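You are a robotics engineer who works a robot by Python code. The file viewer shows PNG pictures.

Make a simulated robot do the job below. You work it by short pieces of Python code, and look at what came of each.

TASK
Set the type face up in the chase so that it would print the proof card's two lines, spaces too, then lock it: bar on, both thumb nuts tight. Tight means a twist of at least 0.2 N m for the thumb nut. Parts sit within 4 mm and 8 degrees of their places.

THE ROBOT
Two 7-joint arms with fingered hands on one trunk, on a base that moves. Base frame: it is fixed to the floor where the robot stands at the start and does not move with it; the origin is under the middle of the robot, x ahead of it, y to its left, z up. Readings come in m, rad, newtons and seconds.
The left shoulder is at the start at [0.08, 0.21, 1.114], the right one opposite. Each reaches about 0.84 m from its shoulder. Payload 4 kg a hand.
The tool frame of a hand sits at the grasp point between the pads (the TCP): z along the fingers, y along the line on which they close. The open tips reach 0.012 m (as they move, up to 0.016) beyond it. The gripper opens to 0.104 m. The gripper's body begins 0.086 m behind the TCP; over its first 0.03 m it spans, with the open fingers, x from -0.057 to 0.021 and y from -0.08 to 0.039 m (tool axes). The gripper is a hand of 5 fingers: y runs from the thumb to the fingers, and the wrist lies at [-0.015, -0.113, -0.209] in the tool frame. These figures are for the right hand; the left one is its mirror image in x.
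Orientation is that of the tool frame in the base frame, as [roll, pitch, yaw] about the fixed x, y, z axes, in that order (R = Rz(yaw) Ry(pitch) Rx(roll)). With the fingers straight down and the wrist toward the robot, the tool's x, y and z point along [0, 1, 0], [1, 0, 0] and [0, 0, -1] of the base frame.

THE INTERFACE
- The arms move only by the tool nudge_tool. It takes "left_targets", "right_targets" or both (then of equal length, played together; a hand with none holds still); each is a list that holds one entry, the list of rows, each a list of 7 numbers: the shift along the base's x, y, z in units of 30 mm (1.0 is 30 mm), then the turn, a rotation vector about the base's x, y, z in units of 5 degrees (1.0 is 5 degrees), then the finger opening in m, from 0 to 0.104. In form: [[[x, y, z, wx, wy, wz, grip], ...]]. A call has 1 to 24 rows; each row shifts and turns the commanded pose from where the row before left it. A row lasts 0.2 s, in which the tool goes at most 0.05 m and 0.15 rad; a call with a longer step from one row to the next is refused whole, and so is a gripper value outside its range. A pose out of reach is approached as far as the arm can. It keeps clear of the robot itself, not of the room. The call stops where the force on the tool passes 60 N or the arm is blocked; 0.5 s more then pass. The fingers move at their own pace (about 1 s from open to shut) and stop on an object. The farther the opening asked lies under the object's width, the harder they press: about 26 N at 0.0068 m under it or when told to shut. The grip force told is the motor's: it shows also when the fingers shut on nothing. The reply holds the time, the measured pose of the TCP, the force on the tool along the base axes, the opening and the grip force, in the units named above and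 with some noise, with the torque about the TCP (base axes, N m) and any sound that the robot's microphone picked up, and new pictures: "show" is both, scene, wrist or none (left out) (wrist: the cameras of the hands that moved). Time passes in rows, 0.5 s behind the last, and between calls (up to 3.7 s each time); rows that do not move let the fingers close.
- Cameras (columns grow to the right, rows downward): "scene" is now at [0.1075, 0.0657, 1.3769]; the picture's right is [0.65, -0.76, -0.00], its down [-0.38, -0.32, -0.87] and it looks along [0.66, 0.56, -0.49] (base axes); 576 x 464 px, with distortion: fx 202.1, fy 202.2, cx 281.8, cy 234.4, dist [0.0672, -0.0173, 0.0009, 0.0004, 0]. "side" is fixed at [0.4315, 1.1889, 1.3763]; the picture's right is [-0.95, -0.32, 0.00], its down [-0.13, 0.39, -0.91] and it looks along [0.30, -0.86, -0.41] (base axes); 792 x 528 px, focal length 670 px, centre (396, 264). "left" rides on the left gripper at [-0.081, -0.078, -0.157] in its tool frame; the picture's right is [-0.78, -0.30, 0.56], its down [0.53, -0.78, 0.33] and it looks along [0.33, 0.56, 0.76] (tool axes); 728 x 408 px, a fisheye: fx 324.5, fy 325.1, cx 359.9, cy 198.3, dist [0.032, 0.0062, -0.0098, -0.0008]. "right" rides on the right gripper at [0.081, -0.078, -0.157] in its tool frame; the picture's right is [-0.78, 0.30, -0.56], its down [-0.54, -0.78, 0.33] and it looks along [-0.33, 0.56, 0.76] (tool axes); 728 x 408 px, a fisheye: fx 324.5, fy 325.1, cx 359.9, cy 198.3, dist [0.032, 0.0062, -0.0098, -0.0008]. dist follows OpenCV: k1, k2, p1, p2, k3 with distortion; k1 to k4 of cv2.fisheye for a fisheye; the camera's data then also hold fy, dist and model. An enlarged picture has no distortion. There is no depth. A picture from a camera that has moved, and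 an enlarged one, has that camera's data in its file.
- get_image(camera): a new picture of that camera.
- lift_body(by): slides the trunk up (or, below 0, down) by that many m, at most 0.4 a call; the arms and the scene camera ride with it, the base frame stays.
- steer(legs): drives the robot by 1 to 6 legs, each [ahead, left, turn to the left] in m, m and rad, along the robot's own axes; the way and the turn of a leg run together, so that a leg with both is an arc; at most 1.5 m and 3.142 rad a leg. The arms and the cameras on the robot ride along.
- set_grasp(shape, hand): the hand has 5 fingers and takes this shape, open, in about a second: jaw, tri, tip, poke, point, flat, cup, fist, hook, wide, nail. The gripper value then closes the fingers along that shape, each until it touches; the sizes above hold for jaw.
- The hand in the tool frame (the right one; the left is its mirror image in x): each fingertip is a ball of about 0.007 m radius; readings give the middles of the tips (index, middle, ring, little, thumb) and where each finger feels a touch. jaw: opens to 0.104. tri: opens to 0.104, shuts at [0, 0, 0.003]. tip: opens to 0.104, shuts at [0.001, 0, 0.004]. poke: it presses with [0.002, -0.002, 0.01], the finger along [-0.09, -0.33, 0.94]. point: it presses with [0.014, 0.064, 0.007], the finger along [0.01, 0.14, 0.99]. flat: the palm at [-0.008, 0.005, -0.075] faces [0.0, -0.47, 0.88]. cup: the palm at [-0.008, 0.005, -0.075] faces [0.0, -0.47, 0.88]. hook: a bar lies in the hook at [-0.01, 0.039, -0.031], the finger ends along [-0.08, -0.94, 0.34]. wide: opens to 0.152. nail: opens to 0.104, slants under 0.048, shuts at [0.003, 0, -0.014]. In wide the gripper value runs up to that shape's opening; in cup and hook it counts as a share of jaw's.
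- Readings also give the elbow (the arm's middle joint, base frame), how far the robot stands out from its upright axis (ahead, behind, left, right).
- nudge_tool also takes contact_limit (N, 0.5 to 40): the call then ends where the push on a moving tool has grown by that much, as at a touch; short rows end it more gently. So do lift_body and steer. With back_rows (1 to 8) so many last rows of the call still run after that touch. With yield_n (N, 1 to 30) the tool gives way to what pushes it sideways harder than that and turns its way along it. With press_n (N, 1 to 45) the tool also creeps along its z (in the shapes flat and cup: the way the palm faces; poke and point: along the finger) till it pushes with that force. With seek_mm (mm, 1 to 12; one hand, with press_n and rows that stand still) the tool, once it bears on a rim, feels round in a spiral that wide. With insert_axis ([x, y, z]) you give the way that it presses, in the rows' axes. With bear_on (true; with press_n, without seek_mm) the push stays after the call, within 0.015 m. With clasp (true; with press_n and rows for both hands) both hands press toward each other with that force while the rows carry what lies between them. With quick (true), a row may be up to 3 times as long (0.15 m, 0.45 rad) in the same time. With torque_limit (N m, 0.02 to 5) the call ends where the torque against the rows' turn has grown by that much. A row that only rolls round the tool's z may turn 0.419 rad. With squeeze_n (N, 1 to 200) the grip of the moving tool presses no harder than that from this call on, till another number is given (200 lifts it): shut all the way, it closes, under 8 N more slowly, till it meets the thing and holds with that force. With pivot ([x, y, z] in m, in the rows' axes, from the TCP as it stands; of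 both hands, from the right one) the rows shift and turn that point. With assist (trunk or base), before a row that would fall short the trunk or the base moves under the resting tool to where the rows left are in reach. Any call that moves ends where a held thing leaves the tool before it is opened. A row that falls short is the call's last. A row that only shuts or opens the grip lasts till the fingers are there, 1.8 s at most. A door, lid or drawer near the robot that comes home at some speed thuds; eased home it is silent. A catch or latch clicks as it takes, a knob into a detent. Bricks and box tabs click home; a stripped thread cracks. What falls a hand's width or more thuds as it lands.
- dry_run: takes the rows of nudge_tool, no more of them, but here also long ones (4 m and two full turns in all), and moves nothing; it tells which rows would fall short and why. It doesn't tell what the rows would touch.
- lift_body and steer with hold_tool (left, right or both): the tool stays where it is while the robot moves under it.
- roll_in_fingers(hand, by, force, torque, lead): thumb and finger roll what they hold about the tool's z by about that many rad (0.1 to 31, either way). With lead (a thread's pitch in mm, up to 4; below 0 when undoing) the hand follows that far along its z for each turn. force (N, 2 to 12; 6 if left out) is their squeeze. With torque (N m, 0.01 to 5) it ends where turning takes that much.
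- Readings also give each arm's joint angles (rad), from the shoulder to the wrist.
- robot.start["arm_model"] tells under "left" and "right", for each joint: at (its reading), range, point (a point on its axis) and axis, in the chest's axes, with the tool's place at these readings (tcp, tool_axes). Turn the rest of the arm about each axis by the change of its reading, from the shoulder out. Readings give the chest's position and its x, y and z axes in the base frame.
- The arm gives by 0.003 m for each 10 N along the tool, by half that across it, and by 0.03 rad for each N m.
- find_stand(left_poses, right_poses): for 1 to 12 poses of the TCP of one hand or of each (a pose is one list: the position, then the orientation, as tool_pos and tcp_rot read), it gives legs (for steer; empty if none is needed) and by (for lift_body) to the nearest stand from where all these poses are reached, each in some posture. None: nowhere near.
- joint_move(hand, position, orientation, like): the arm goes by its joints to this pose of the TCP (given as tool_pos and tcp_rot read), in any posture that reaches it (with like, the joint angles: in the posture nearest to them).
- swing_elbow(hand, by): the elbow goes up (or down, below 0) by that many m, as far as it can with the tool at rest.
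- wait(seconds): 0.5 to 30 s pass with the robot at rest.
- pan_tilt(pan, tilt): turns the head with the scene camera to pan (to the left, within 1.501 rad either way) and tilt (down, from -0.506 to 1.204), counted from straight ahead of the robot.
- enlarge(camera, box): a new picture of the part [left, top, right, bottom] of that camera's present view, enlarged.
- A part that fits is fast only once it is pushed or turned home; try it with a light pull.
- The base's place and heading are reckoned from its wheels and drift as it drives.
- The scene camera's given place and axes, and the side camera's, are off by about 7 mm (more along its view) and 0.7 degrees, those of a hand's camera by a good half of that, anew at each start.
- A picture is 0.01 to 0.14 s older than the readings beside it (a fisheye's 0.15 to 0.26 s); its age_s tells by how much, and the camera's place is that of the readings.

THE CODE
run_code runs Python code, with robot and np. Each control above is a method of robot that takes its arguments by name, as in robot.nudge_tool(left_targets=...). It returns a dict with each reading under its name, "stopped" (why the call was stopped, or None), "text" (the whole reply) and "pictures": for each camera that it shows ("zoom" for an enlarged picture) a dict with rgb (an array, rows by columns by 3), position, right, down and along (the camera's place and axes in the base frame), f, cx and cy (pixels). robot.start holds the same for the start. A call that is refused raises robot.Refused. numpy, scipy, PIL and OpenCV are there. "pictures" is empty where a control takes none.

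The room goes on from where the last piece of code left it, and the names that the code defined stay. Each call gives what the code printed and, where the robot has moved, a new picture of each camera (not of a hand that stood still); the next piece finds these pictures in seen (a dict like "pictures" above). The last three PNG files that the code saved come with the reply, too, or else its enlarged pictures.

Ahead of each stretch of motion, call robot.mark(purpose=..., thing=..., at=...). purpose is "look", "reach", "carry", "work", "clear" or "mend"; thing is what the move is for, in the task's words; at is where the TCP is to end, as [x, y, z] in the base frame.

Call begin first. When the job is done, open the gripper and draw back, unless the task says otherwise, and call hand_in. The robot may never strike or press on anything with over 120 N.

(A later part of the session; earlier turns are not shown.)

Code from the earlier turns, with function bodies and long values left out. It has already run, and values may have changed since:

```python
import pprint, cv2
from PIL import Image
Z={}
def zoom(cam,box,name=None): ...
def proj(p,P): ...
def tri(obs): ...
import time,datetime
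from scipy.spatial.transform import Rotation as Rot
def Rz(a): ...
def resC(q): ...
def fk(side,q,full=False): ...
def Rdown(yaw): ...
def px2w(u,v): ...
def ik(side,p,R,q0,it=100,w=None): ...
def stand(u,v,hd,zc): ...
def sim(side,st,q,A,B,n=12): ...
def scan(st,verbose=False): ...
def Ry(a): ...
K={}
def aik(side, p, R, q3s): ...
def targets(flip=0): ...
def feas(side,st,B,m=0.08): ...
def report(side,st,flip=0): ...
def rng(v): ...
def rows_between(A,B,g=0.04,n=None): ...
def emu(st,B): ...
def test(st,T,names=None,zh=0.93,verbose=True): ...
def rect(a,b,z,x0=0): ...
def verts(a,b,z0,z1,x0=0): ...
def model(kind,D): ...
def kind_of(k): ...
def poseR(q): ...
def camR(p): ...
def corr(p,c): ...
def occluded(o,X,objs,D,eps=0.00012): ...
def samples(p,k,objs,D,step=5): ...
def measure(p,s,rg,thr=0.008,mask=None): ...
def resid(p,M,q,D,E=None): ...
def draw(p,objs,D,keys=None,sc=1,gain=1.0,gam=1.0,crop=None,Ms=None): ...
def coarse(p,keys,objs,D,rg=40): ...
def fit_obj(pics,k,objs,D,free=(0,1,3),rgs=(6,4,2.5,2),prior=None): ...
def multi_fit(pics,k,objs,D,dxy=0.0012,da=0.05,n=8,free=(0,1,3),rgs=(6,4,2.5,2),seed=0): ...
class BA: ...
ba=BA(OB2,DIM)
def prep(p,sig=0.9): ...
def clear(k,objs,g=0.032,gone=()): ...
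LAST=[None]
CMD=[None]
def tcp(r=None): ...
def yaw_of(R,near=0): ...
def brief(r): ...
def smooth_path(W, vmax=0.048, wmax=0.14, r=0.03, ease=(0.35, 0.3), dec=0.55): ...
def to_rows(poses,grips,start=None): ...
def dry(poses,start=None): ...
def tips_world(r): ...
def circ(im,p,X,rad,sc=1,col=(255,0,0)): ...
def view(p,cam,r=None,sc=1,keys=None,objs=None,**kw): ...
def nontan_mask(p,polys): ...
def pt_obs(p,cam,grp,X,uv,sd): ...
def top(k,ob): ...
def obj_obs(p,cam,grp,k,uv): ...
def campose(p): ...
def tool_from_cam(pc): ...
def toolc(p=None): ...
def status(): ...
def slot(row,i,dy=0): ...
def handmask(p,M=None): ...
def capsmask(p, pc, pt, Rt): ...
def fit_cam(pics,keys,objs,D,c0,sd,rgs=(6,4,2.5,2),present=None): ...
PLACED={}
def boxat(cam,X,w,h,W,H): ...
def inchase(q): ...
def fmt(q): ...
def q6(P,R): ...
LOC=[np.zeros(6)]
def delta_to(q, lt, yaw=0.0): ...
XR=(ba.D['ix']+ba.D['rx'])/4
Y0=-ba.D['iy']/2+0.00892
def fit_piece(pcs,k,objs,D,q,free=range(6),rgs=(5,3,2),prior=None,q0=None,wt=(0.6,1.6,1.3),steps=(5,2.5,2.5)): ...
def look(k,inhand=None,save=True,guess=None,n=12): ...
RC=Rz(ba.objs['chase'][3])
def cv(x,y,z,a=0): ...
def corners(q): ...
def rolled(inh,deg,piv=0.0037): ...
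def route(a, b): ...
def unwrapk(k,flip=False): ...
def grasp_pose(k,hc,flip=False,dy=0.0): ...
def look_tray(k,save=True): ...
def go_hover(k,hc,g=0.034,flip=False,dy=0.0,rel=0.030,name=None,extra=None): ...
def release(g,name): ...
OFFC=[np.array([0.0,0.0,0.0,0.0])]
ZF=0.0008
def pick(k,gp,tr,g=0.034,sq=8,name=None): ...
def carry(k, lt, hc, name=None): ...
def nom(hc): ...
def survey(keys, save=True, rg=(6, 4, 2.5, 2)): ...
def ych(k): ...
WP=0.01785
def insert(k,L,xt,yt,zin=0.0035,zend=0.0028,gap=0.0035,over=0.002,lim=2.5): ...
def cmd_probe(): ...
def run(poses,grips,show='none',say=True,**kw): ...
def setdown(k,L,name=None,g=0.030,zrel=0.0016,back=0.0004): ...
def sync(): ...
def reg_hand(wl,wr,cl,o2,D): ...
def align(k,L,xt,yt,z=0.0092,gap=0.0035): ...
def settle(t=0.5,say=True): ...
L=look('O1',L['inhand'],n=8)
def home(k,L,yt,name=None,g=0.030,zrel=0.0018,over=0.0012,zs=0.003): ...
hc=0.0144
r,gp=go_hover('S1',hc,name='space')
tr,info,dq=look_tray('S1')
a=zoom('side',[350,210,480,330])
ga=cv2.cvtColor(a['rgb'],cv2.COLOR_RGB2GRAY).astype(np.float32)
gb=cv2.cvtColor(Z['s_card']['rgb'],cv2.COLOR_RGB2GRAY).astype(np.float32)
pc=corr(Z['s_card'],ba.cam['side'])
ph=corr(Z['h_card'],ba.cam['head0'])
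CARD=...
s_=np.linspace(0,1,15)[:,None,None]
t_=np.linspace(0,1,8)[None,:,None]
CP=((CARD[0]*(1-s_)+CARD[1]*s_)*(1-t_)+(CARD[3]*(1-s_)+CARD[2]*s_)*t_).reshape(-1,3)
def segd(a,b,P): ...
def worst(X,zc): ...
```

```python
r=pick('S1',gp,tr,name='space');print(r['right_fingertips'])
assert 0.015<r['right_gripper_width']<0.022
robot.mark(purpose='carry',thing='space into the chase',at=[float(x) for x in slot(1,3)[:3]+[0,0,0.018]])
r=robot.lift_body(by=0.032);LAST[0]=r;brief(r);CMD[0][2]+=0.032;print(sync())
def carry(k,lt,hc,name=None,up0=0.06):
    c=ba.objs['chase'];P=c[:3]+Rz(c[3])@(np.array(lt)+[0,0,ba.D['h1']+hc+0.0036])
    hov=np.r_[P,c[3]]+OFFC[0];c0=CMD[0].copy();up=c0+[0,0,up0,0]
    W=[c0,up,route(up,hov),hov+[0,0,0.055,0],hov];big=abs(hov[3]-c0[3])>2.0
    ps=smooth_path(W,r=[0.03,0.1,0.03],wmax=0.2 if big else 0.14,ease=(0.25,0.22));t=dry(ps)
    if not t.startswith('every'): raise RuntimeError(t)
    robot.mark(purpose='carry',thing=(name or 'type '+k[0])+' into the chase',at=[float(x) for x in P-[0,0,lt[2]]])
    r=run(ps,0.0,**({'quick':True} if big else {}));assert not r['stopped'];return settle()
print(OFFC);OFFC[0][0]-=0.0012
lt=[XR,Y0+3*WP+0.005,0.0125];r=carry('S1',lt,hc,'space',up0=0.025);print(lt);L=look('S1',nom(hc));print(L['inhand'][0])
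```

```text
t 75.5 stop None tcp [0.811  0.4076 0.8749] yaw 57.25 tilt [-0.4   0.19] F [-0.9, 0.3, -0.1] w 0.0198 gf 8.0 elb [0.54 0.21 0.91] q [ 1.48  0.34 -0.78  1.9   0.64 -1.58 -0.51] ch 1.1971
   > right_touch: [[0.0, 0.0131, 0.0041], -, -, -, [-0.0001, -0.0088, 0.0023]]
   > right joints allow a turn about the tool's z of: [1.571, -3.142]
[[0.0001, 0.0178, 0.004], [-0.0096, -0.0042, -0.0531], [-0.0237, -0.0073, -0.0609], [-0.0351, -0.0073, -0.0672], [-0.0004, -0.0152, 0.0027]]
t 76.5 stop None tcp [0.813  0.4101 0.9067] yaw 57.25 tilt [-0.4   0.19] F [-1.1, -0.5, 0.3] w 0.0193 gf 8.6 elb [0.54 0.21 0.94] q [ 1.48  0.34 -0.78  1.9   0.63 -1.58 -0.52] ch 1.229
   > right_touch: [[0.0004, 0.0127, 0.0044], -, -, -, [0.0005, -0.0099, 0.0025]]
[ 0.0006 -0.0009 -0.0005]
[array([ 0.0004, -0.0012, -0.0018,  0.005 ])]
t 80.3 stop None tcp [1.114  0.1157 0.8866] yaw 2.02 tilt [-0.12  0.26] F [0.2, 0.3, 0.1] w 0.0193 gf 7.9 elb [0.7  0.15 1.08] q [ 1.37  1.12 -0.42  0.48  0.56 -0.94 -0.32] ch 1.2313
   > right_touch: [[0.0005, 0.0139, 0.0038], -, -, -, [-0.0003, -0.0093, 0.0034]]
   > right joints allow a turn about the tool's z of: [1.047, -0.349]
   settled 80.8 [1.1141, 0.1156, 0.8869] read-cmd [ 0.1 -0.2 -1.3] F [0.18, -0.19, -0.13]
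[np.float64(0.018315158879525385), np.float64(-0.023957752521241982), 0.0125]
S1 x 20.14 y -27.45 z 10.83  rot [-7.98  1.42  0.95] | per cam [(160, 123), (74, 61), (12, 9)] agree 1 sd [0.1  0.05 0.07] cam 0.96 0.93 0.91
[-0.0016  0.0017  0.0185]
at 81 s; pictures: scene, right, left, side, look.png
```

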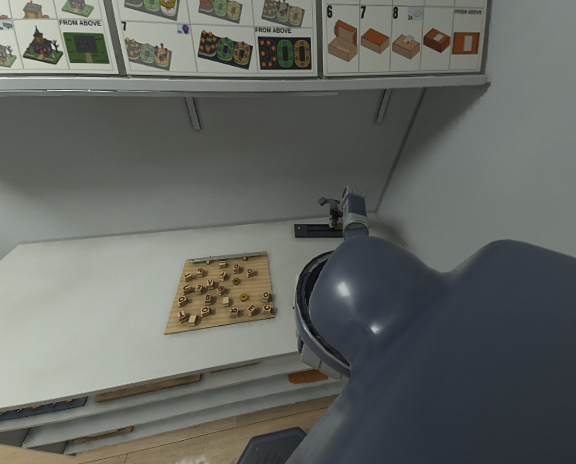

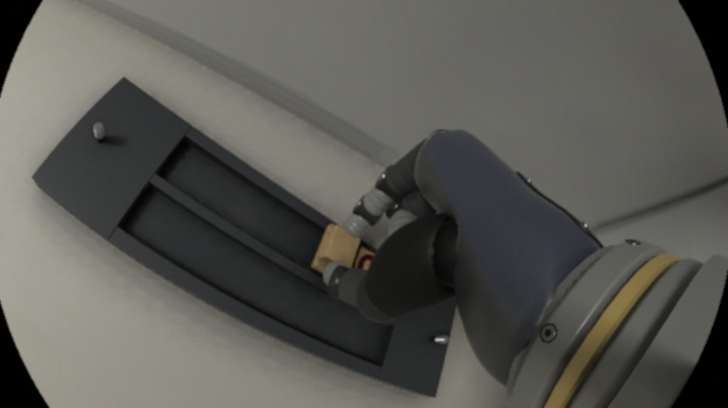

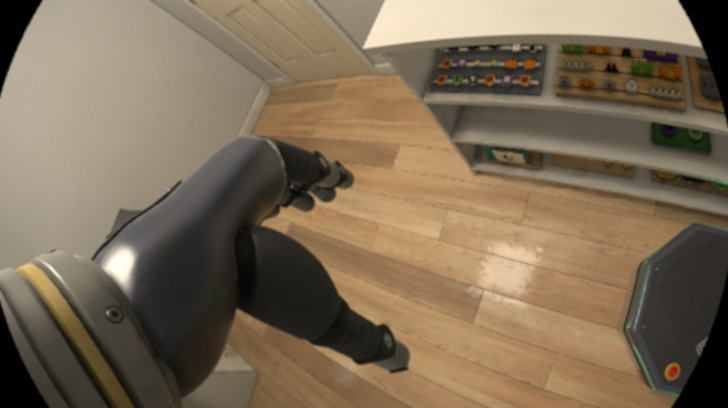

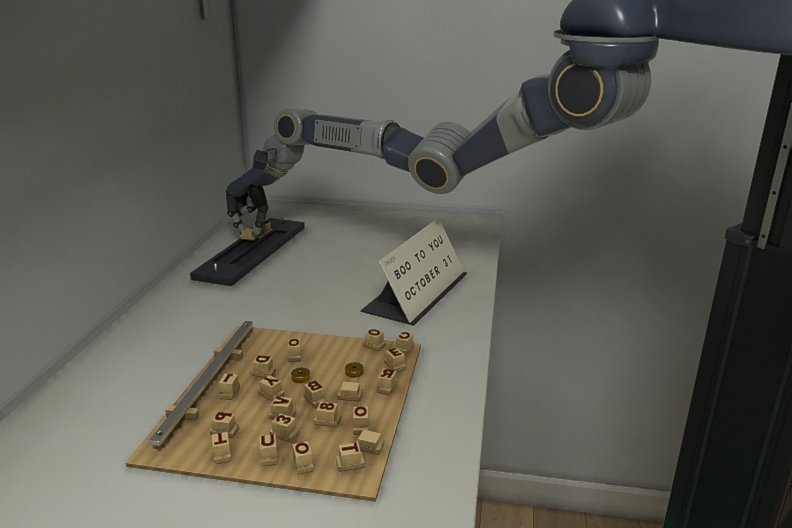

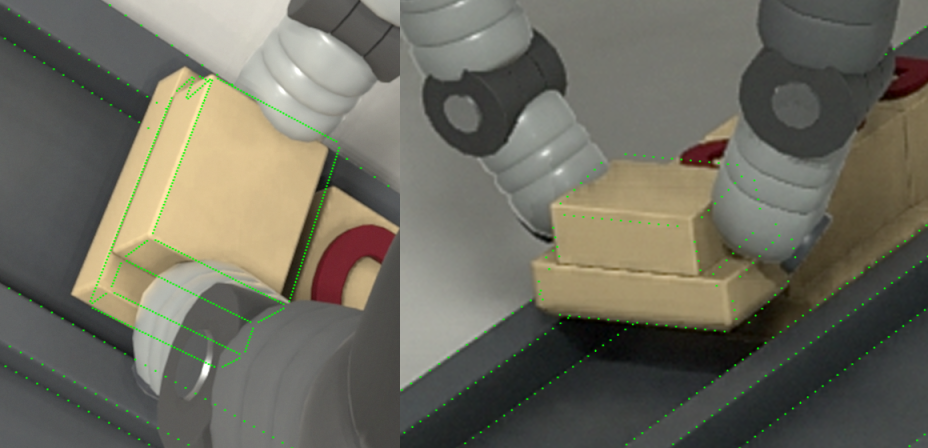

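```python
lib9=r'''
def look(k,inhand=None,save=True,guess=None,n=24,usehead=True):
    raw=robot.get_image(camera='right')['pictures']['right'];pt,Rt=toolc(raw)
    D=ba.D;ob=dict(PLACED);ob['chase']=ba.objs['chase'];ob.pop(k,None)
    q=guess if guess is not None else q6(pt+Rt@inhand[0],Rt@inhand[1])
    cl=handmask(prep(zoom('right',[290,190,400,300])))
    wl=handmask(prep(zoom('right',[130,100,380,330])));wr=handmask(prep(zoom('right',[230,190,480,405])))
    sd=prep(zoom('side',boxat('side',q[:3]+[0,0,0.008],132,88,792,528)));capsmask(sd,corr(sd,ba.cam['side']),pt,Rt)
    hd=prep(zoom('scene',[282,190,378,267]));capsmask(hd,corr(hd,ba.cam['head']),pt,Rt);hd['mask'][:,400:]=True
    o2=dict(ob);o2[k]=q
    c,i1=reg_hand(wl,wr,cl,o2,D)
    ch,i2=fit_cam([hd],['chase'],o2,D,ba.cam['head'],[0.0005]*3+[0.002]*3,rgs=(3,2))
    cs,i3=fit_cam([sd],['chase'],o2,D,ba.cam['side'],[0.0002]*3+[0.0005]*3,rgs=(3,2))
    pcs=[corr(cl,c),corr(sd,cs)]+([corr(hd,ch)] if usehead and i2['inl']>0.85 else [])
    pt,Rt=tool_from_cam(corr(raw,c))
    if guess is None: q=q6(pt+Rt@inhand[0],Rt@inhand[1])
    o3={j:v for j,v in o2.items() if j in(k,'chase') or np.linalg.norm(v[:2]-q[:2])<0.07}
    res_=[];rs=np.random.RandomState(1);pri=[0.003]*3+[0.1,0.12,0.06];ry=q[:3]-pcs[0]['position'];ry/=np.linalg.norm(ry)
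    def good(i): return i['per'][0][1]>0.8*i['per'][0][0] and (len(i['per'])<2 or i['per'][1][1]>0.85*i['per'][1][0])
    for t in range(n):
        qq=q.copy()
        if t:
            b=res_[0][0] if t%3==0 else q;qq=b.copy();R=poseR(qq);top=qq[:3]+R@[0,0,0.017]
            qq[3]+=rs.randn()*0.025;qq[4]+=rs.randn()*0.05;qq[5]+=rs.randn()*0.02
            qq[:3]=top-poseR(qq)@[0,0,0.017]+np.r_[rs.randn(2)*0.0011,0]+ry*rs.randn()*0.0012
        if t%2: qq,_=fit_piece(pcs[:1],k,o3,D,qq,free=(0,1,3),rgs=(9,5),prior=pri)
        a=fit_piece(pcs,k,o3,D,qq,rgs=(6,4,3,2) if t else (3,2),prior=pri,q0=q)
        res_.append(fit_piece(pcs,k,o3,D,a[0],rgs=(2,),prior=pri,q0=q));res_.sort(key=lambda a:-a[1]['score'])
        if t>=7 and good(res_[0][1]) and sum(np.linalg.norm(a[0][:3]-res_[0][0][:3])<0.0003 for a in res_)>=3: break
    q,info=fit_piece(pcs,k,o3,D,res_[0][0],rgs=(3,2,1.5),prior=pri,q0=q);o2[k]=q
    agree=sum(np.linalg.norm(a[0][:3]-q[:3])<0.0003 for a in res_)
    print(k,fmt(q),'| per cam',info['per'],'agree',agree,'/',len(res_),'cam',i1['inl'],i2['inl'],i3['inl'])
    LOC[0]=c-ba.cam['hand']
    if save:
        a=draw(pcs[0],o2,D,keys=[k,'chase'],gain=1.25,gam=0.75)[130:690,60:560]
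        u,v=proj(pcs[1],q[:3]+[0,0,0.01])[0];u=np.clip(u,110,680);v=np.clip(v,94,434)
        b=draw(pcs[1],o2,D,keys=[k,'chase'],gain=1.3,gam=0.75,sc=3,crop=[u-110,v-93.4,u+110,v+93.4])
        Image.fromarray(cv2.resize(np.hstack([a,cv2.resize(b,(660,560))]),None,fx=0.8,fy=0.8,interpolation=cv2.INTER_AREA)).save('look.png')
    R=poseR(q);pr=info['per']
    ok=i1['inl']>0.86 and pr[0][1]>0.74*pr[0][0] and len(pr)>1 and pr[1][1]>0.76*pr[1][0] and agree>=2
    return dict(q=q,pt=pt,Rt=Rt,inhand=((q[:3]-pt)@Rt,Rt.T@R),pcs=pcs,info=info,raw=raw,agree=agree,inl=i1['inl'],ok=ok)
'''
open('lib9.py','w').write(lib9);exec(lib9)
t0=time.time();L=look('S1',nom(hc));print(L['inhand'][0],time.time()-t0,L['ok'])
```

```text
S1 x 19.20 y -24.49 z 11.23  rot [-1.52  1.66  0.69] | per cam [(225, 187), (100, 88), (15, 13)] agree 4 / 8 cam 0.96 0.94 0.92
[0.0014 0.0008 0.0182] 7.131556987762451 True
at 81 s; pictures: look.png
```

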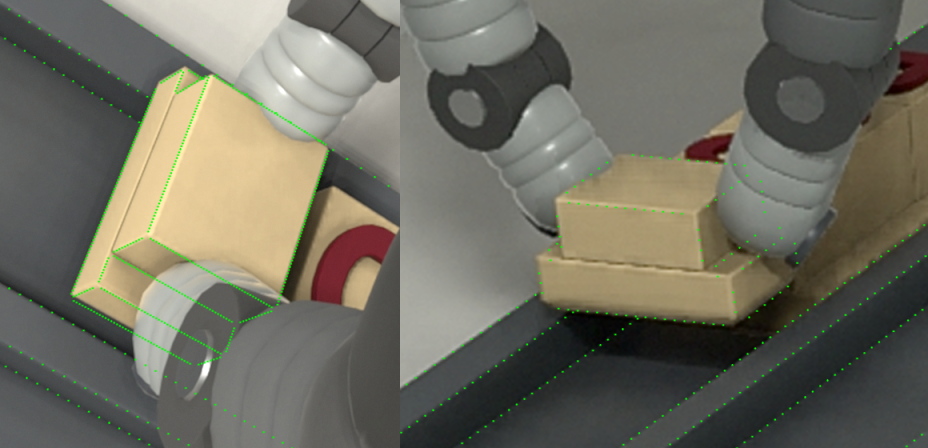

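```python
HIST=[]
def sink(k,L,xt,z=0.0035,lim=3.5,dy=0.0,gain=1.0):
    l,R=inchase(L['q']);d=delta_to(L['q'],[l[0]+(xt-l[0])*gain,l[1]+dy,z]);c0=CMD[0].copy()
    if abs(d[3])<np.radians(1.2): d[3]=0
    n=max(3,int(np.ceil(-d[2]/0.0025)))
    ps=[c0+d*np.array([min(1,3*t),min(1,3*t),t**1.2,min(1,3*t)]) for t in np.linspace(0,1,n+1)[1:]]
    r=run(ps,0.0,contact_limit=lim,say=False)
    if r['stopped']: print('   stopped in row',r['row']+1,'of',n,sync())
    settle();L2=look(k,L['inhand']);l2,_=inchase(L2['q'])
    HIST.append((k,l*1000,(RC.T@(CMD[0]-c0)[:3])*1000,l2*1000));print('   asked',np.round(HIST[-1][2],2),'got',np.round((l2-l)*1000,2))
    return L2
def is_in(L,xt,zmax=0.0058):
    l,R=inchase(L['q']);e=Rot.from_matrix(R).as_rotvec();return L['inl']>0.85 and l[2]+abs(e[1])*0.015<zmax+0.0006 and abs(l[0]-xt)<0.0009
L=sink('S1',L,XR)
if is_in(L,XR):
    r=home('S1',L,Y0+3*WP,'space',zrel=0.0022)
    hc=0.0175;r,gp=go_hover('T1',hc,g=0.030,dy=0.0015);settle();tr,info,dq=look_tray('T1');print(gp,tr);survey(['S1']);
```

```text
settled 82.6 [1.1121, 0.1163, 0.8812] read-cmd [-1.1  0.5  0.7] F [0.89, 0.05, 0.28]
S1 x 18.41 y -23.43 z 4.27  rot [-0.17 -0.13  0.83] | per cam [(220, 182), (90, 69), (12, 11)] agree 15 / 24 cam 0.96 0.95 0.87
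   asked [-0.88 -0.   -7.73] got [-0.79  1.06 -6.96]
t 84.7 stop None tcp [1.113  0.1101 0.8781] yaw 2.02 tilt [-0.07  0.26] F [-0.1, 0.3, 0.7] w 0.0312 gf 0.0 elb [0.71 0.15 1.08] q [ 1.37  1.12 -0.41  0.44  0.57 -0.92 -0.35] ch 1.2313
   > right_touch: [[0.0028, 0.0246, 0.0117], -, -, -, -]
   > right joints allow a turn about the tool's z of: [1.047, -0.349]
t 89.0 stop None tcp [0.8071 0.6824 0.8958] yaw 127.39 tilt [-0.3   0.06] F [-0.3, 0.5, -0.1] w 0.0305 gf 0.0 elb [0.7  0.36 1.07] q [ 0.51  1.06 -0.69  0.7   1.22 -1.49 -1.35] ch 1.2297
   > right joints allow a turn about the tool's z of: [3.316, -0.349]
   settled 89.5 [0.8075, 0.6819, 0.8954] read-cmd [-1.8  0.4 -0.2] F [0.02, 0.14, -0.19]
tray look {'n': 1219, 'inl': 0.74, 'med': 0.47} piece moved [-0.09  0.09] -0.2 151 216 true-cmd [-2.51  1.13  1.94] -0.15
[0.8108 0.682  0.8788 2.2227] [0.8068 0.6827 0.8976 2.2221]
  placed S1 x 18.20 y -28.26 z 0.52  rot [-1.29 -0.28 -0.17] [(52, 36), (55, 55)]
at 89 s; pictures: scene, right, side, look.png, tray.png, survey.png
```

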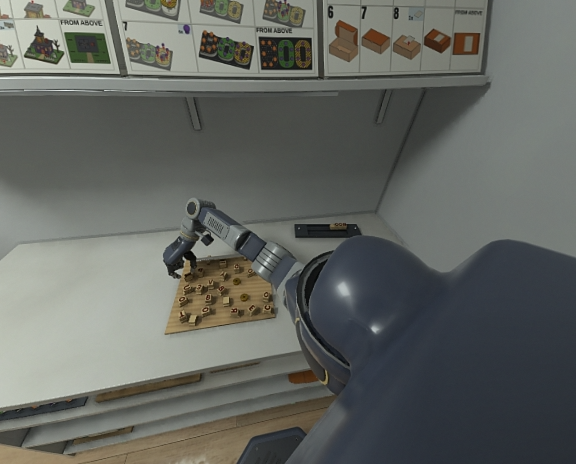

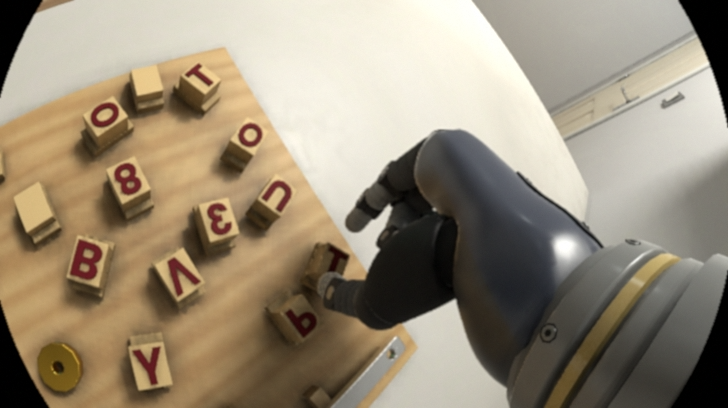

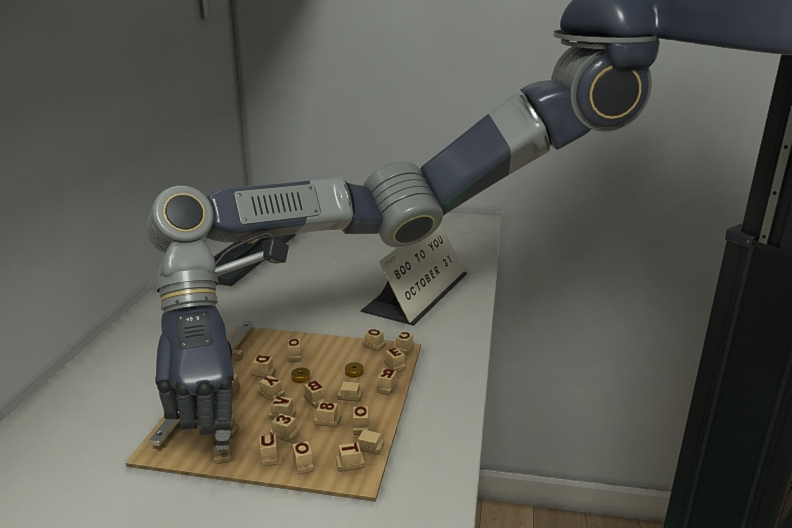

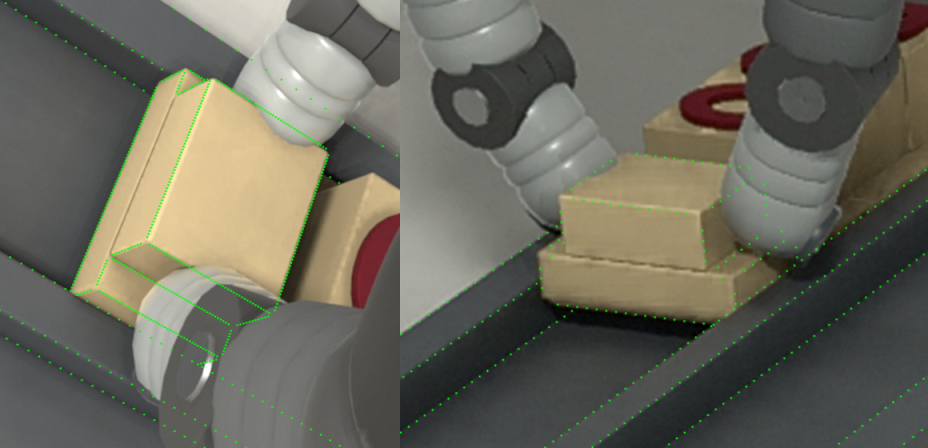

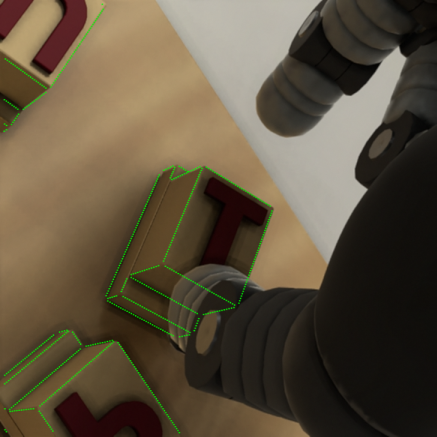

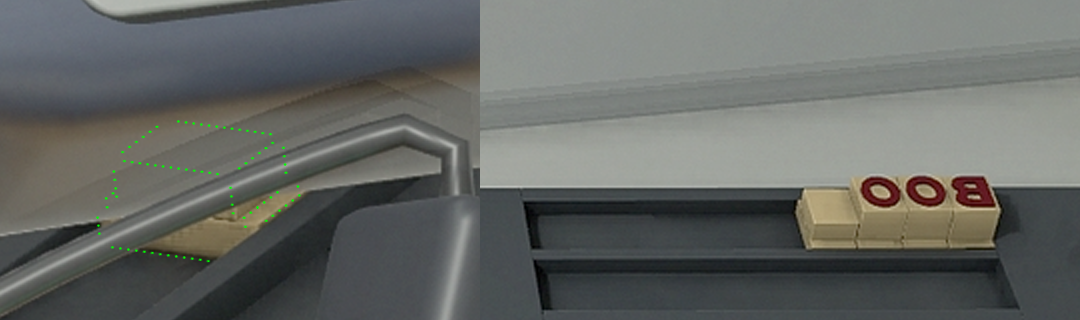

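```python
WP=0.0180;Y0=-0.0824
def fetch(k,gp,tr,hc,row,i,g=0.034,name=None,z=0.013,gap=0.0045,xo=0.0):
    r=pick(k,gp,tr,g=g,name=name)
    assert not r['stopped'] and 0.015<r['right_gripper_width']<0.022
    lt=[row*XR+xo,Y0+i*WP+gap,z];carry(k,lt,hc,name);L=look(k,nom(hc));l,_=inchase(L['q'])
    print('   arrival error',np.round((l-lt)*1000,2),'in hand',np.round(L['inhand'][0]*1000,1),'ok',L['ok']);return L
L=fetch('T1',gp,tr,hc,1,4,g=0.030)
```

```text
t 92.5 stop None tcp [0.813  0.6805 0.8763] yaw 127.39 tilt [-0.3   0.06] F [-0.9, -0.1, 1.0] w 0.0203 gf 7.7 elb [0.7  0.37 1.07] q [ 0.5   1.06 -0.68  0.63  1.22 -1.46 -1.41] ch 1.2296
   > right_touch: [[0.0008, 0.0116, 0.0029], -, -, -, [0.0, -0.0108, 0.0033]]
   > right joints allow a turn about the tool's z of: [3.316, -0.349]
t 97.5 stop None tcp [1.1129 0.1353 0.8932] yaw 2.07 tilt [ 0.06 -0.03] F [0.2, 1.1, -0.1] w 0.0206 gf 8.2 elb [0.7  0.16 1.07] q [ 1.35  1.08 -0.42  0.56  0.52 -0.98 -0.25] ch 1.23
   > right_touch: [[0.0006, 0.0116, 0.0028], -, -, -, [0.001, -0.0114, 0.0017]]
   > right joints allow a turn about the tool's z of: [1.047, -0.349]
   settled 98.0 [1.1129, 0.1354, 0.8932] read-cmd [-0.6  1.5  1.4] F [-0.13, -0.15, -0.31]
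T1 x 17.86 y -5.05 z 14.92  rot [-0.42 -1.12  0.38] | per cam [(228, 210), (105, 92), (19, 15)] agree 3 / 8 cam 0.92 0.91 0.89
   arrival error [-0.46  0.85  1.92] in hand [ 0.6 -0.6 19.7] ok True
at 98 s; pictures: scene, right, side, look.png
```

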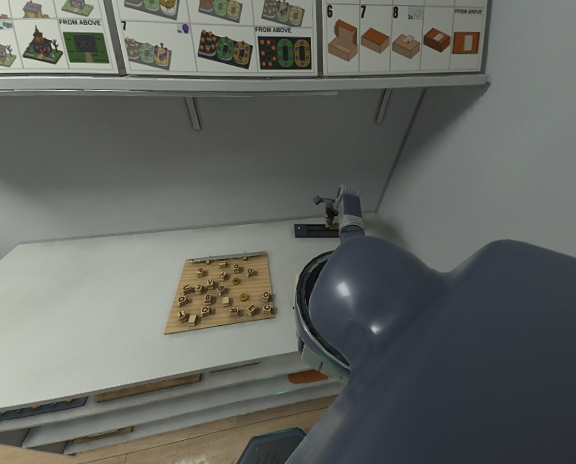

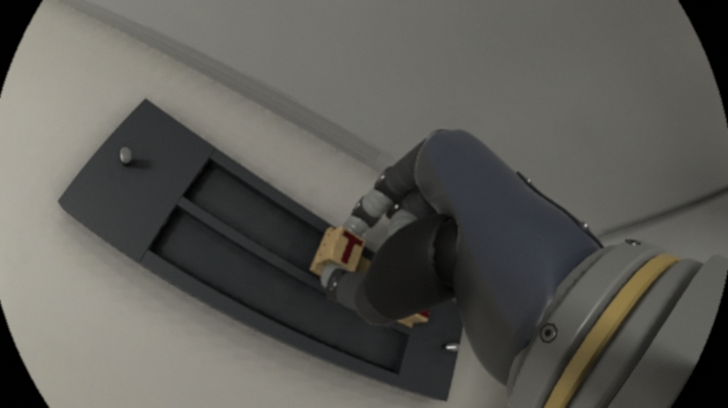

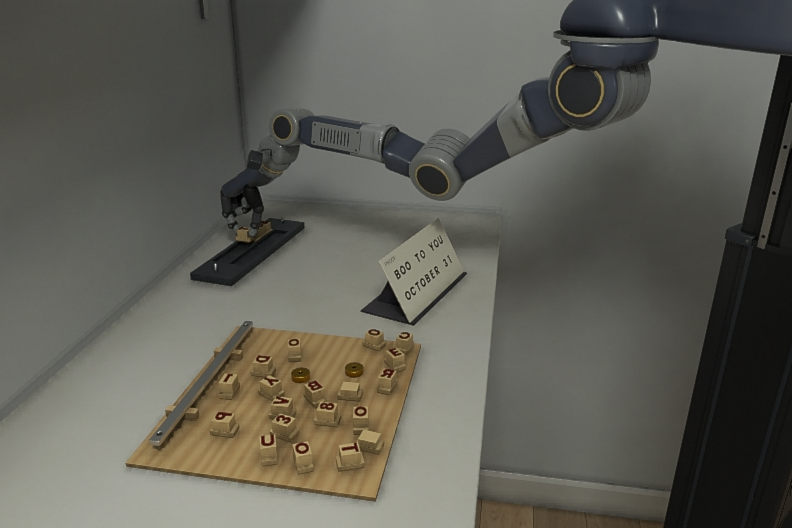

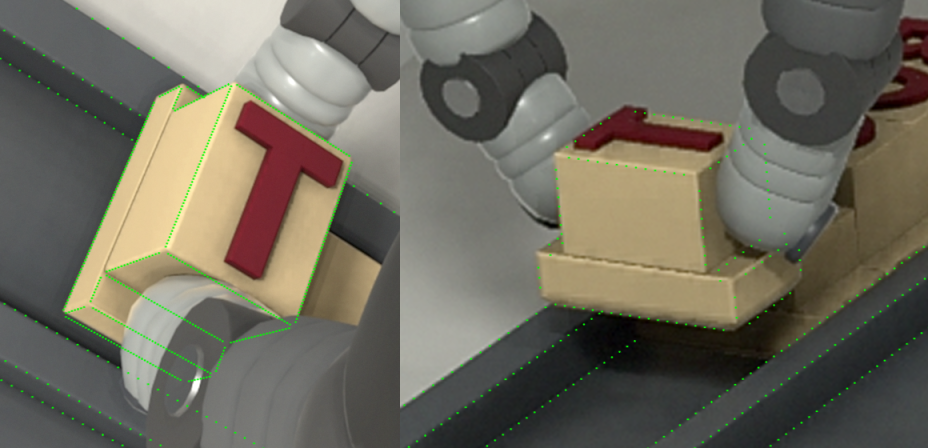

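```python
def cycle_next(nk,hc,last,**kw):
    r,gp=go_hover(nk,hc,**kw);assert not r['stopped'];settle();tr,info,dq=look_tray(nk);print('   to go',np.round((gp-tr)[:3]*1000,1));survey([last]);return gp,tr
L=sink('T1',L,XR,dy=-0.001)
if is_in(L,XR):
    r=home('T1',L,Y0+4*WP,over=0.0015)
    hc=0.018;gp,tr=cycle_next('O3',hc,'T1')
```

```text
settled 99.9 [1.1151, 0.1336, 0.881] read-cmd [1.1 0.7 0.6] F [0.19, 0.48, -0.1]
T1 x 18.62 y -6.69 z 3.78  rot [-0.35 -1.48  0.49] | per cam [(218, 198), (73, 66), (11, 10)] agree 4 / 8 cam 0.95 0.87 0.87
   asked [  0.46  -1.   -11.42] got [  0.76  -1.64 -11.14]
t 101.9 stop None tcp [1.1138 0.1286 0.8782] yaw 2.07 tilt [ 0.06 -0.03] F [0.3, -0.1, 0.0] w 0.0318 gf 0.1 elb [0.7  0.16 1.07] q [ 1.35  1.09 -0.41  0.5   0.53 -0.93 -0.29] ch 1.23
   > right joints allow a turn about the tool's z of: [1.047, -0.349]
t 106.1 stop None tcp [0.8293 0.4636 0.8966] yaw -61.58 tilt [-0.03  0.24] F [0.9, 0.5, -0.5] w 0.036 gf 0.0 elb [0.53 0.42 0.98] q [-0.2   0.64  0.59  1.42 -1.04 -1.89  1.36] ch 1.2287
   > right joints allow a turn about the tool's z of: [1.745, -5.061]
   settled 106.6 [0.8293, 0.4636, 0.8966] read-cmd [-1.7  0.9  1. ] F [0.28, 0.12, -0.06]
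tray look {'n': 665, 'inl': 0.76, 'med': 0.51} piece moved [0.04 0.03] -0.4 162 239 true-cmd [-0.36  0.48  2.43] 0.05
   to go [  1.9   0.  -18.7]
  placed T1 x 18.01 y -10.43 z 0.75  rot [-0.86 -0.45  0.67] [(97, 87), (55, 53)]
at 107 s; pictures: scene, right, side, look.png, tray.png, survey.png
```

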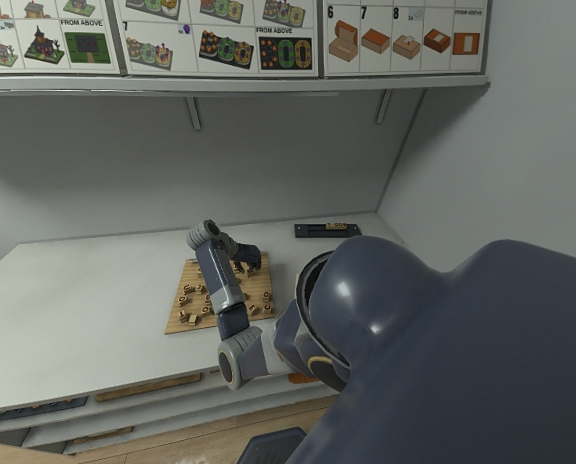

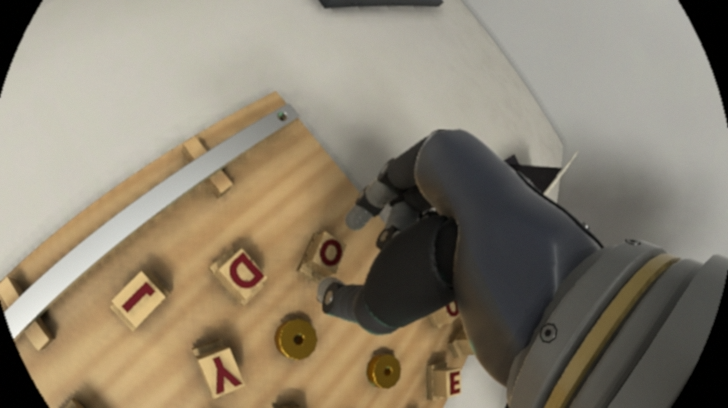

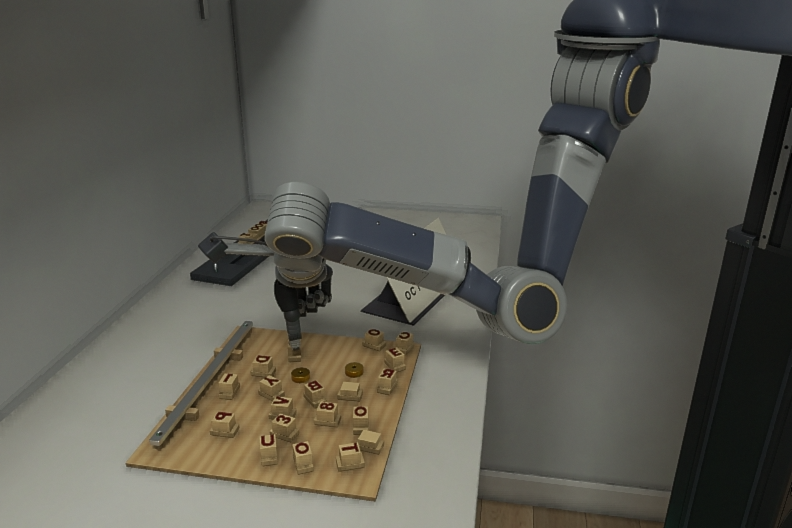

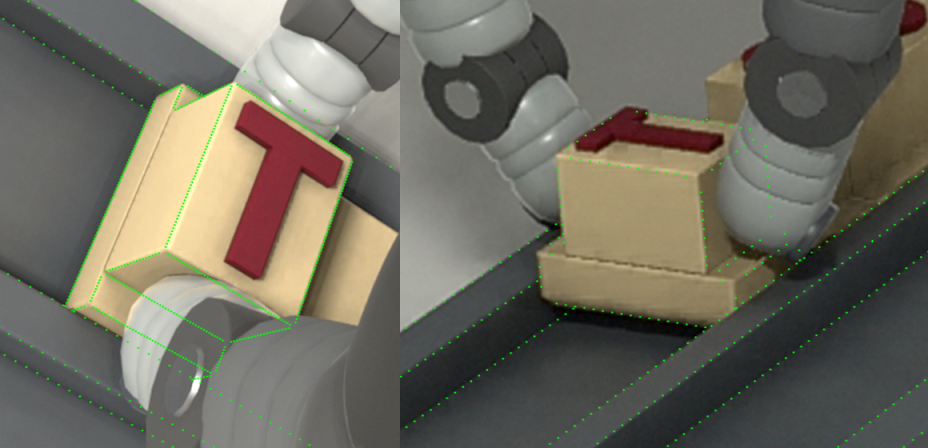

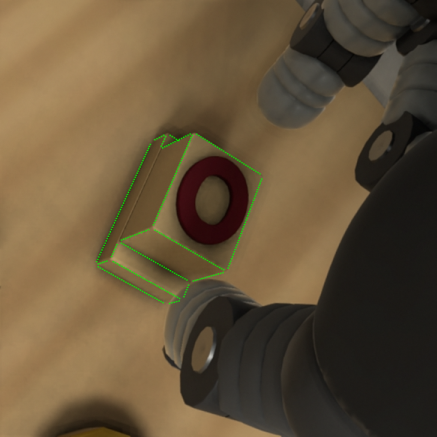

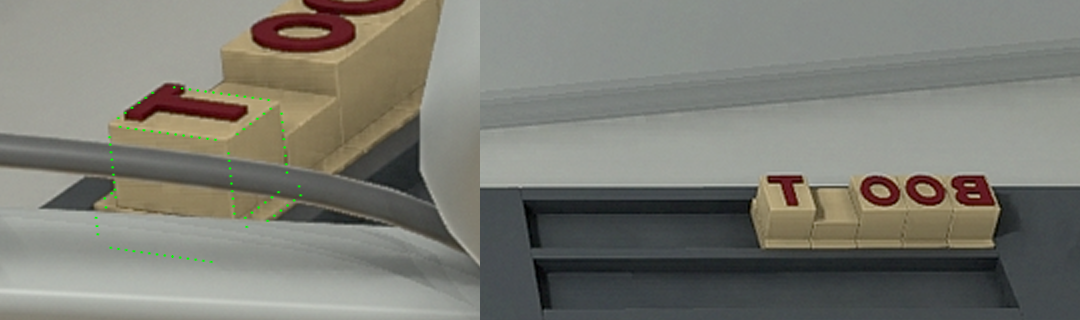

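```python
def place(k,L,row,i,name=None,**kw):
    xt=row*XR;l,_=inchase(L['q']);yt=Y0+i*WP
    if not L['ok'] or l[1]<yt+0.0012: print('CHECK');return L,False
    if abs(l[0]-xt)>0.002:
        L=sink(k,L,xt,z=0.0098)
        if not L['ok']: print('CHECK');return L,False
    l,_=inchase(L['q']);L=sink(k,L,xt,dy=min(0,max(-0.002,yt+0.004-l[1])))
    if not is_in(L,xt): print('NOT IN');return L,False
    home(k,L,yt,name,over=0.0015,**kw);return L,True
L=fetch('O3',gp,tr,hc,1,5)
L,ok=place('O3',L,1,5)
if ok: hc=0.0146;gp,tr=cycle_next('S3',hc,'O3',name='space')
```

```text
t 109.0 stop None tcp [0.834  0.4639 0.8772] yaw -61.58 tilt [-0.03  0.24] F [0.3, 0.9, -0.7] w 0.0198 gf 8.2 elb [0.52 0.42 0.98] q [-0.2   0.62  0.6   1.38 -1.02 -1.85  1.4 ] ch 1.2287
   > right_touch: [[-0.0004, 0.011, 0.0044], -, -, -, [-0.0009, -0.0111, 0.0028]]
   > right joints allow a turn about the tool's z of: [1.745, -5.061]
t 113.0 stop None tcp [1.1129 0.1515 0.8924] yaw 2.07 tilt [-0.29  0.14] F [0.0, 0.6, -0.8] w 0.0207 gf 8.2 elb [0.74 0.26 1.08] q [ 1.    1.11  0.74  0.6  -0.33 -1.01 -0.56] ch 1.2295
   > right_touch: [[0.001, 0.0106, 0.0036], -, -, -, [-0.0006, -0.0103, 0.0019]]
   > right joints allow a turn about the tool's z of: [1.222, -0.524]
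   settled 113.5 [1.1129, 0.1511, 0.8925] read-cmd [-0.1 -0.8  0.2] F [0.25, 0.19, 0.1]
O3 x 17.67 y 9.93 z 13.05  rot [-0.86 -0.31  1.21] | per cam [(218, 191), (110, 92)] agree 10 / 24 cam 0.95 0.73 0.88
   arrival error [-0.64 -2.17  0.05] in hand [-0.9 -0.9 20.5] ok True
   settled 115.2 [1.1138, 0.1531, 0.8831] read-cmd [0.2 1.2 0.3] F [-0.57, -0.15, 0.24]
O3 x 18.47 y 12.23 z 4.69  rot [-0.07 -0.35 -0.92] | per cam [(225, 198), (91, 86)] agree 6 / 8 cam 0.95 0.77 0.87
   asked [ 0.64 -0.   -9.55] got [ 0.8   2.29 -8.35]
t 117.3 stop None tcp [1.1145 0.1471 0.8792] yaw 1.04 tilt [0.17 0.27] F [0.3, 0.6, 0.5] w 0.0317 gf 0.1 elb [0.73 0.26 1.09] q [ 1.02  1.11  0.74  0.55 -0.33 -0.97 -0.54] ch 1.2295
   > right joints allow a turn about the tool's z of: [1.047, -0.349]
t 122.2 stop None tcp [0.657  0.6093 0.8956] yaw 1.73 tilt [ 0.17 -0.03] F [-0.2, 0.0, 0.3] w 0.0358 gf 0.1 elb [0.45 0.35 0.94] q [-0.74  0.37  0.44  1.75 -0.77 -1.75  0.96] ch 1.2297
   > right joints allow a turn about the tool's z of: [2.443, -4.712]
   settled 122.7 [0.657, 0.6092, 0.8956] read-cmd [ 1.9 -1.  -0. ] F [0.6, -0.44, 0.22]
tray look {'n': 1122, 'inl': 0.82, 'med': 0.32} piece moved [0.01 0.02] -0.1 163 191 true-cmd [1.32 0.9  2.91] 0.2
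   to go [  0.2  -0.4 -22.6]
  placed O3 x 18.39 y 7.42 z 0.75  rot [-1.94 -1.01 -0.13] [(142, 125), (51, 50)]
at 123 s; pictures: scene, right, side, look.png, tray.png, survey.png
```

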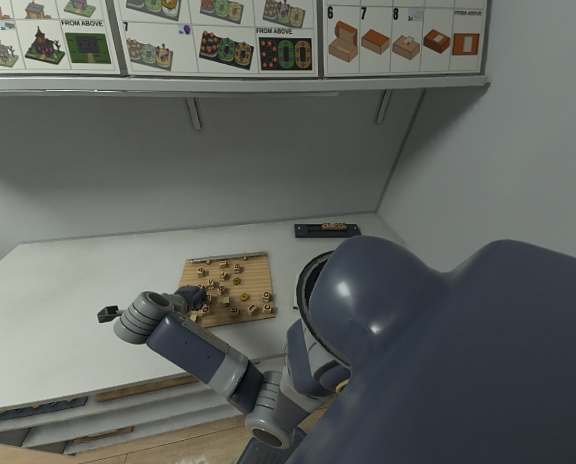

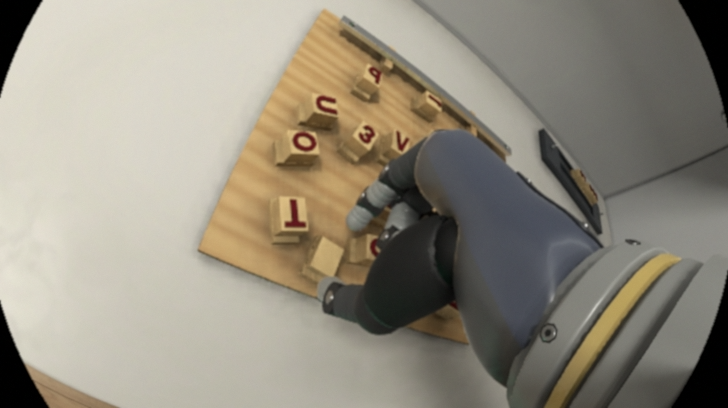

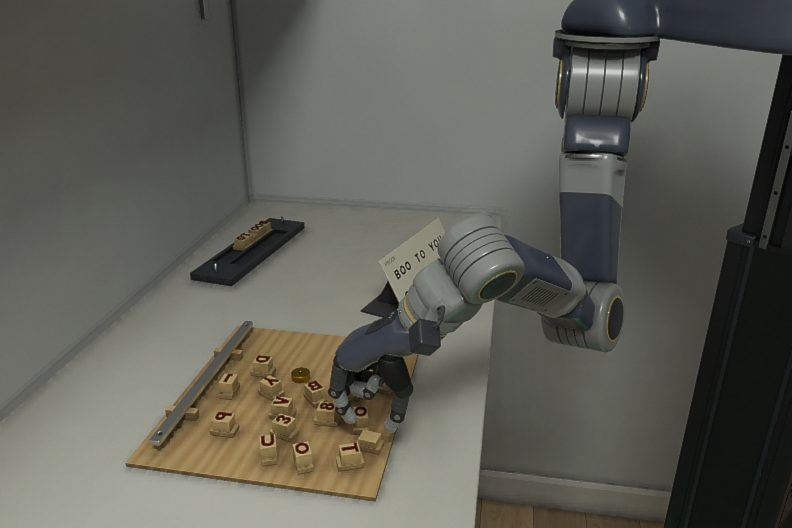

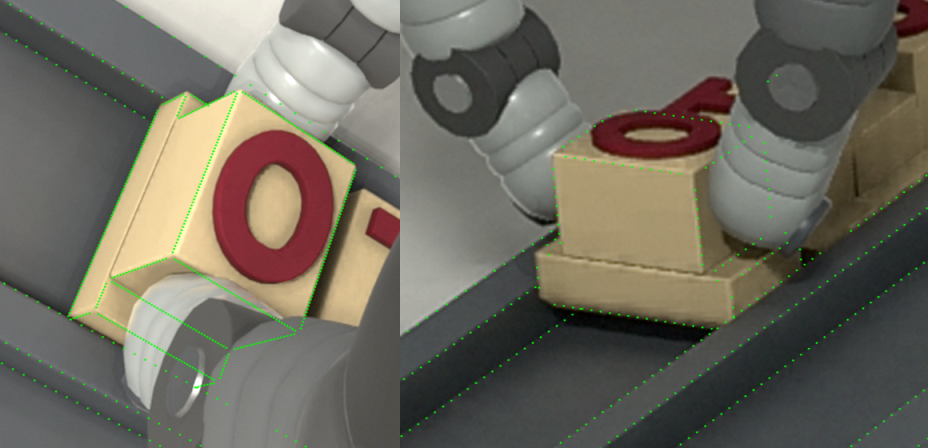

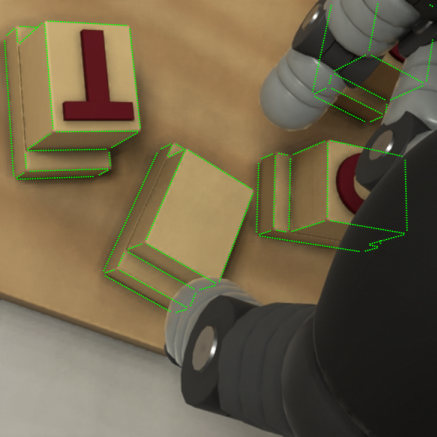

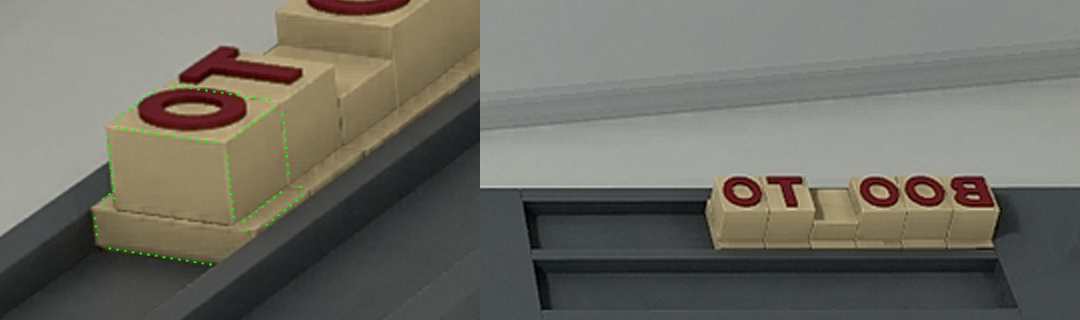

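```python
L=fetch('S3',gp,tr,hc,1,6,name='space',z=0.0125,gap=0.005)
L,ok=place('S3',L,1,6,'space',zrel=0.0024)
if ok: hc=0.018;gp,tr=cycle_next('Y',hc,'S3')
```

```text
t 125.4 stop None tcp [0.6563 0.6091 0.8735] yaw 1.33 tilt [ 0.06 -0.03] F [-0.3, 0.2, 1.5] w 0.0215 gf 7.8 elb [0.45 0.34 0.94] q [-0.74  0.33  0.44  1.71 -0.75 -1.7   1.02] ch 1.2297
   > right_touch: [[-0.0001, 0.0106, 0.006], -, -, -, [-0.0002, -0.0128, 0.0042]]
   > right joints allow a turn about the tool's z of: [2.443, -2.443]
t 130.3 stop None tcp [1.1138 0.1712 0.8873] yaw 1.79 tilt [ 0.   -0.03] F [-0.6, 0.1, 0.1] w 0.0171 gf 8.0 elb [0.73 0.28 1.08] q [ 0.95  1.1   0.77  0.63 -0.35 -1.   -0.53] ch 1.2281
   > right_touch: [[-0.0003, 0.0097, 0.0038], -, -, -, [0.0001, -0.0119, 0.0031]]
   > right joints allow a turn about the tool's z of: [1.047, -0.524]
   settled 130.8 [1.1141, 0.1714, 0.8872] read-cmd [ 1.7  1.  -1.2] F [0.1, 0.02, -0.38]
S3 x 18.60 y 29.77 z 11.26  rot [-1.84  1.28  0.36] | per cam [(205, 173), (97, 83)] agree 3 / 8 cam 0.96 0.77 0.88
   arrival error [ 0.28 -0.83 -1.24] in hand [-0.6 -1.7 18.2] ok True
   settled 132.6 [1.113, 0.1706, 0.8798] read-cmd [ 0.9  0.4 -0.9] F [1.57, -0.25, 0.26]
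S3 x 18.20 y 30.00 z 4.18  rot [1.44 1.31 1.09] | per cam [(192, 134), (86, 84)] agree 18 / 24 cam 0.97 0.76 0.87
   asked [-0.28 -0.17 -7.76] got [-0.4   0.23 -7.08]
t 134.7 stop None tcp [1.114  0.1639 0.8773] yaw 1.90 tilt [-0.    0.03] F [0.2, -0.5, -0.2] w 0.0332 gf 0.0 elb [0.73 0.28 1.08] q [ 0.97  1.09  0.77  0.6  -0.34 -0.98 -0.55] ch 1.228
   > right joints allow a turn about the tool's z of: [1.047, -0.524]
t 139.6 stop None tcp [0.8142 0.5599 0.8942] yaw 164.86 tilt [-0.07 -0.25] F [-0.2, -0.2, 0.3] w 0.035 gf 0.0 elb [0.72 0.33 1.08] q [ 0.67  1.07 -0.77  0.71  1.24 -1.92 -1.99] ch 1.2303
   > right joints allow a turn about the tool's z of: [3.491, -1.047]
   settled 140.1 [0.8135, 0.5586, 0.8964] read-cmd [-1.1  0.1  0.8] F [-0.04, -0.16, -0.14]
tray look {'n': 1018, 'inl': 0.78, 'med': 0.48} piece moved [ 0.03 -0.05] -0.6 156 227 true-cmd [-1.84  0.55  1.88] -0.13
   to go [  3.3  -0.1 -18.2]
  placed S3 x 17.99 y 25.83 z 0.39  rot [-0.03 -0.03 -0.12] [(90, 78), (53, 50)]
at 140 s; pictures: scene, right, side, look.png, tray.png, survey.png
```

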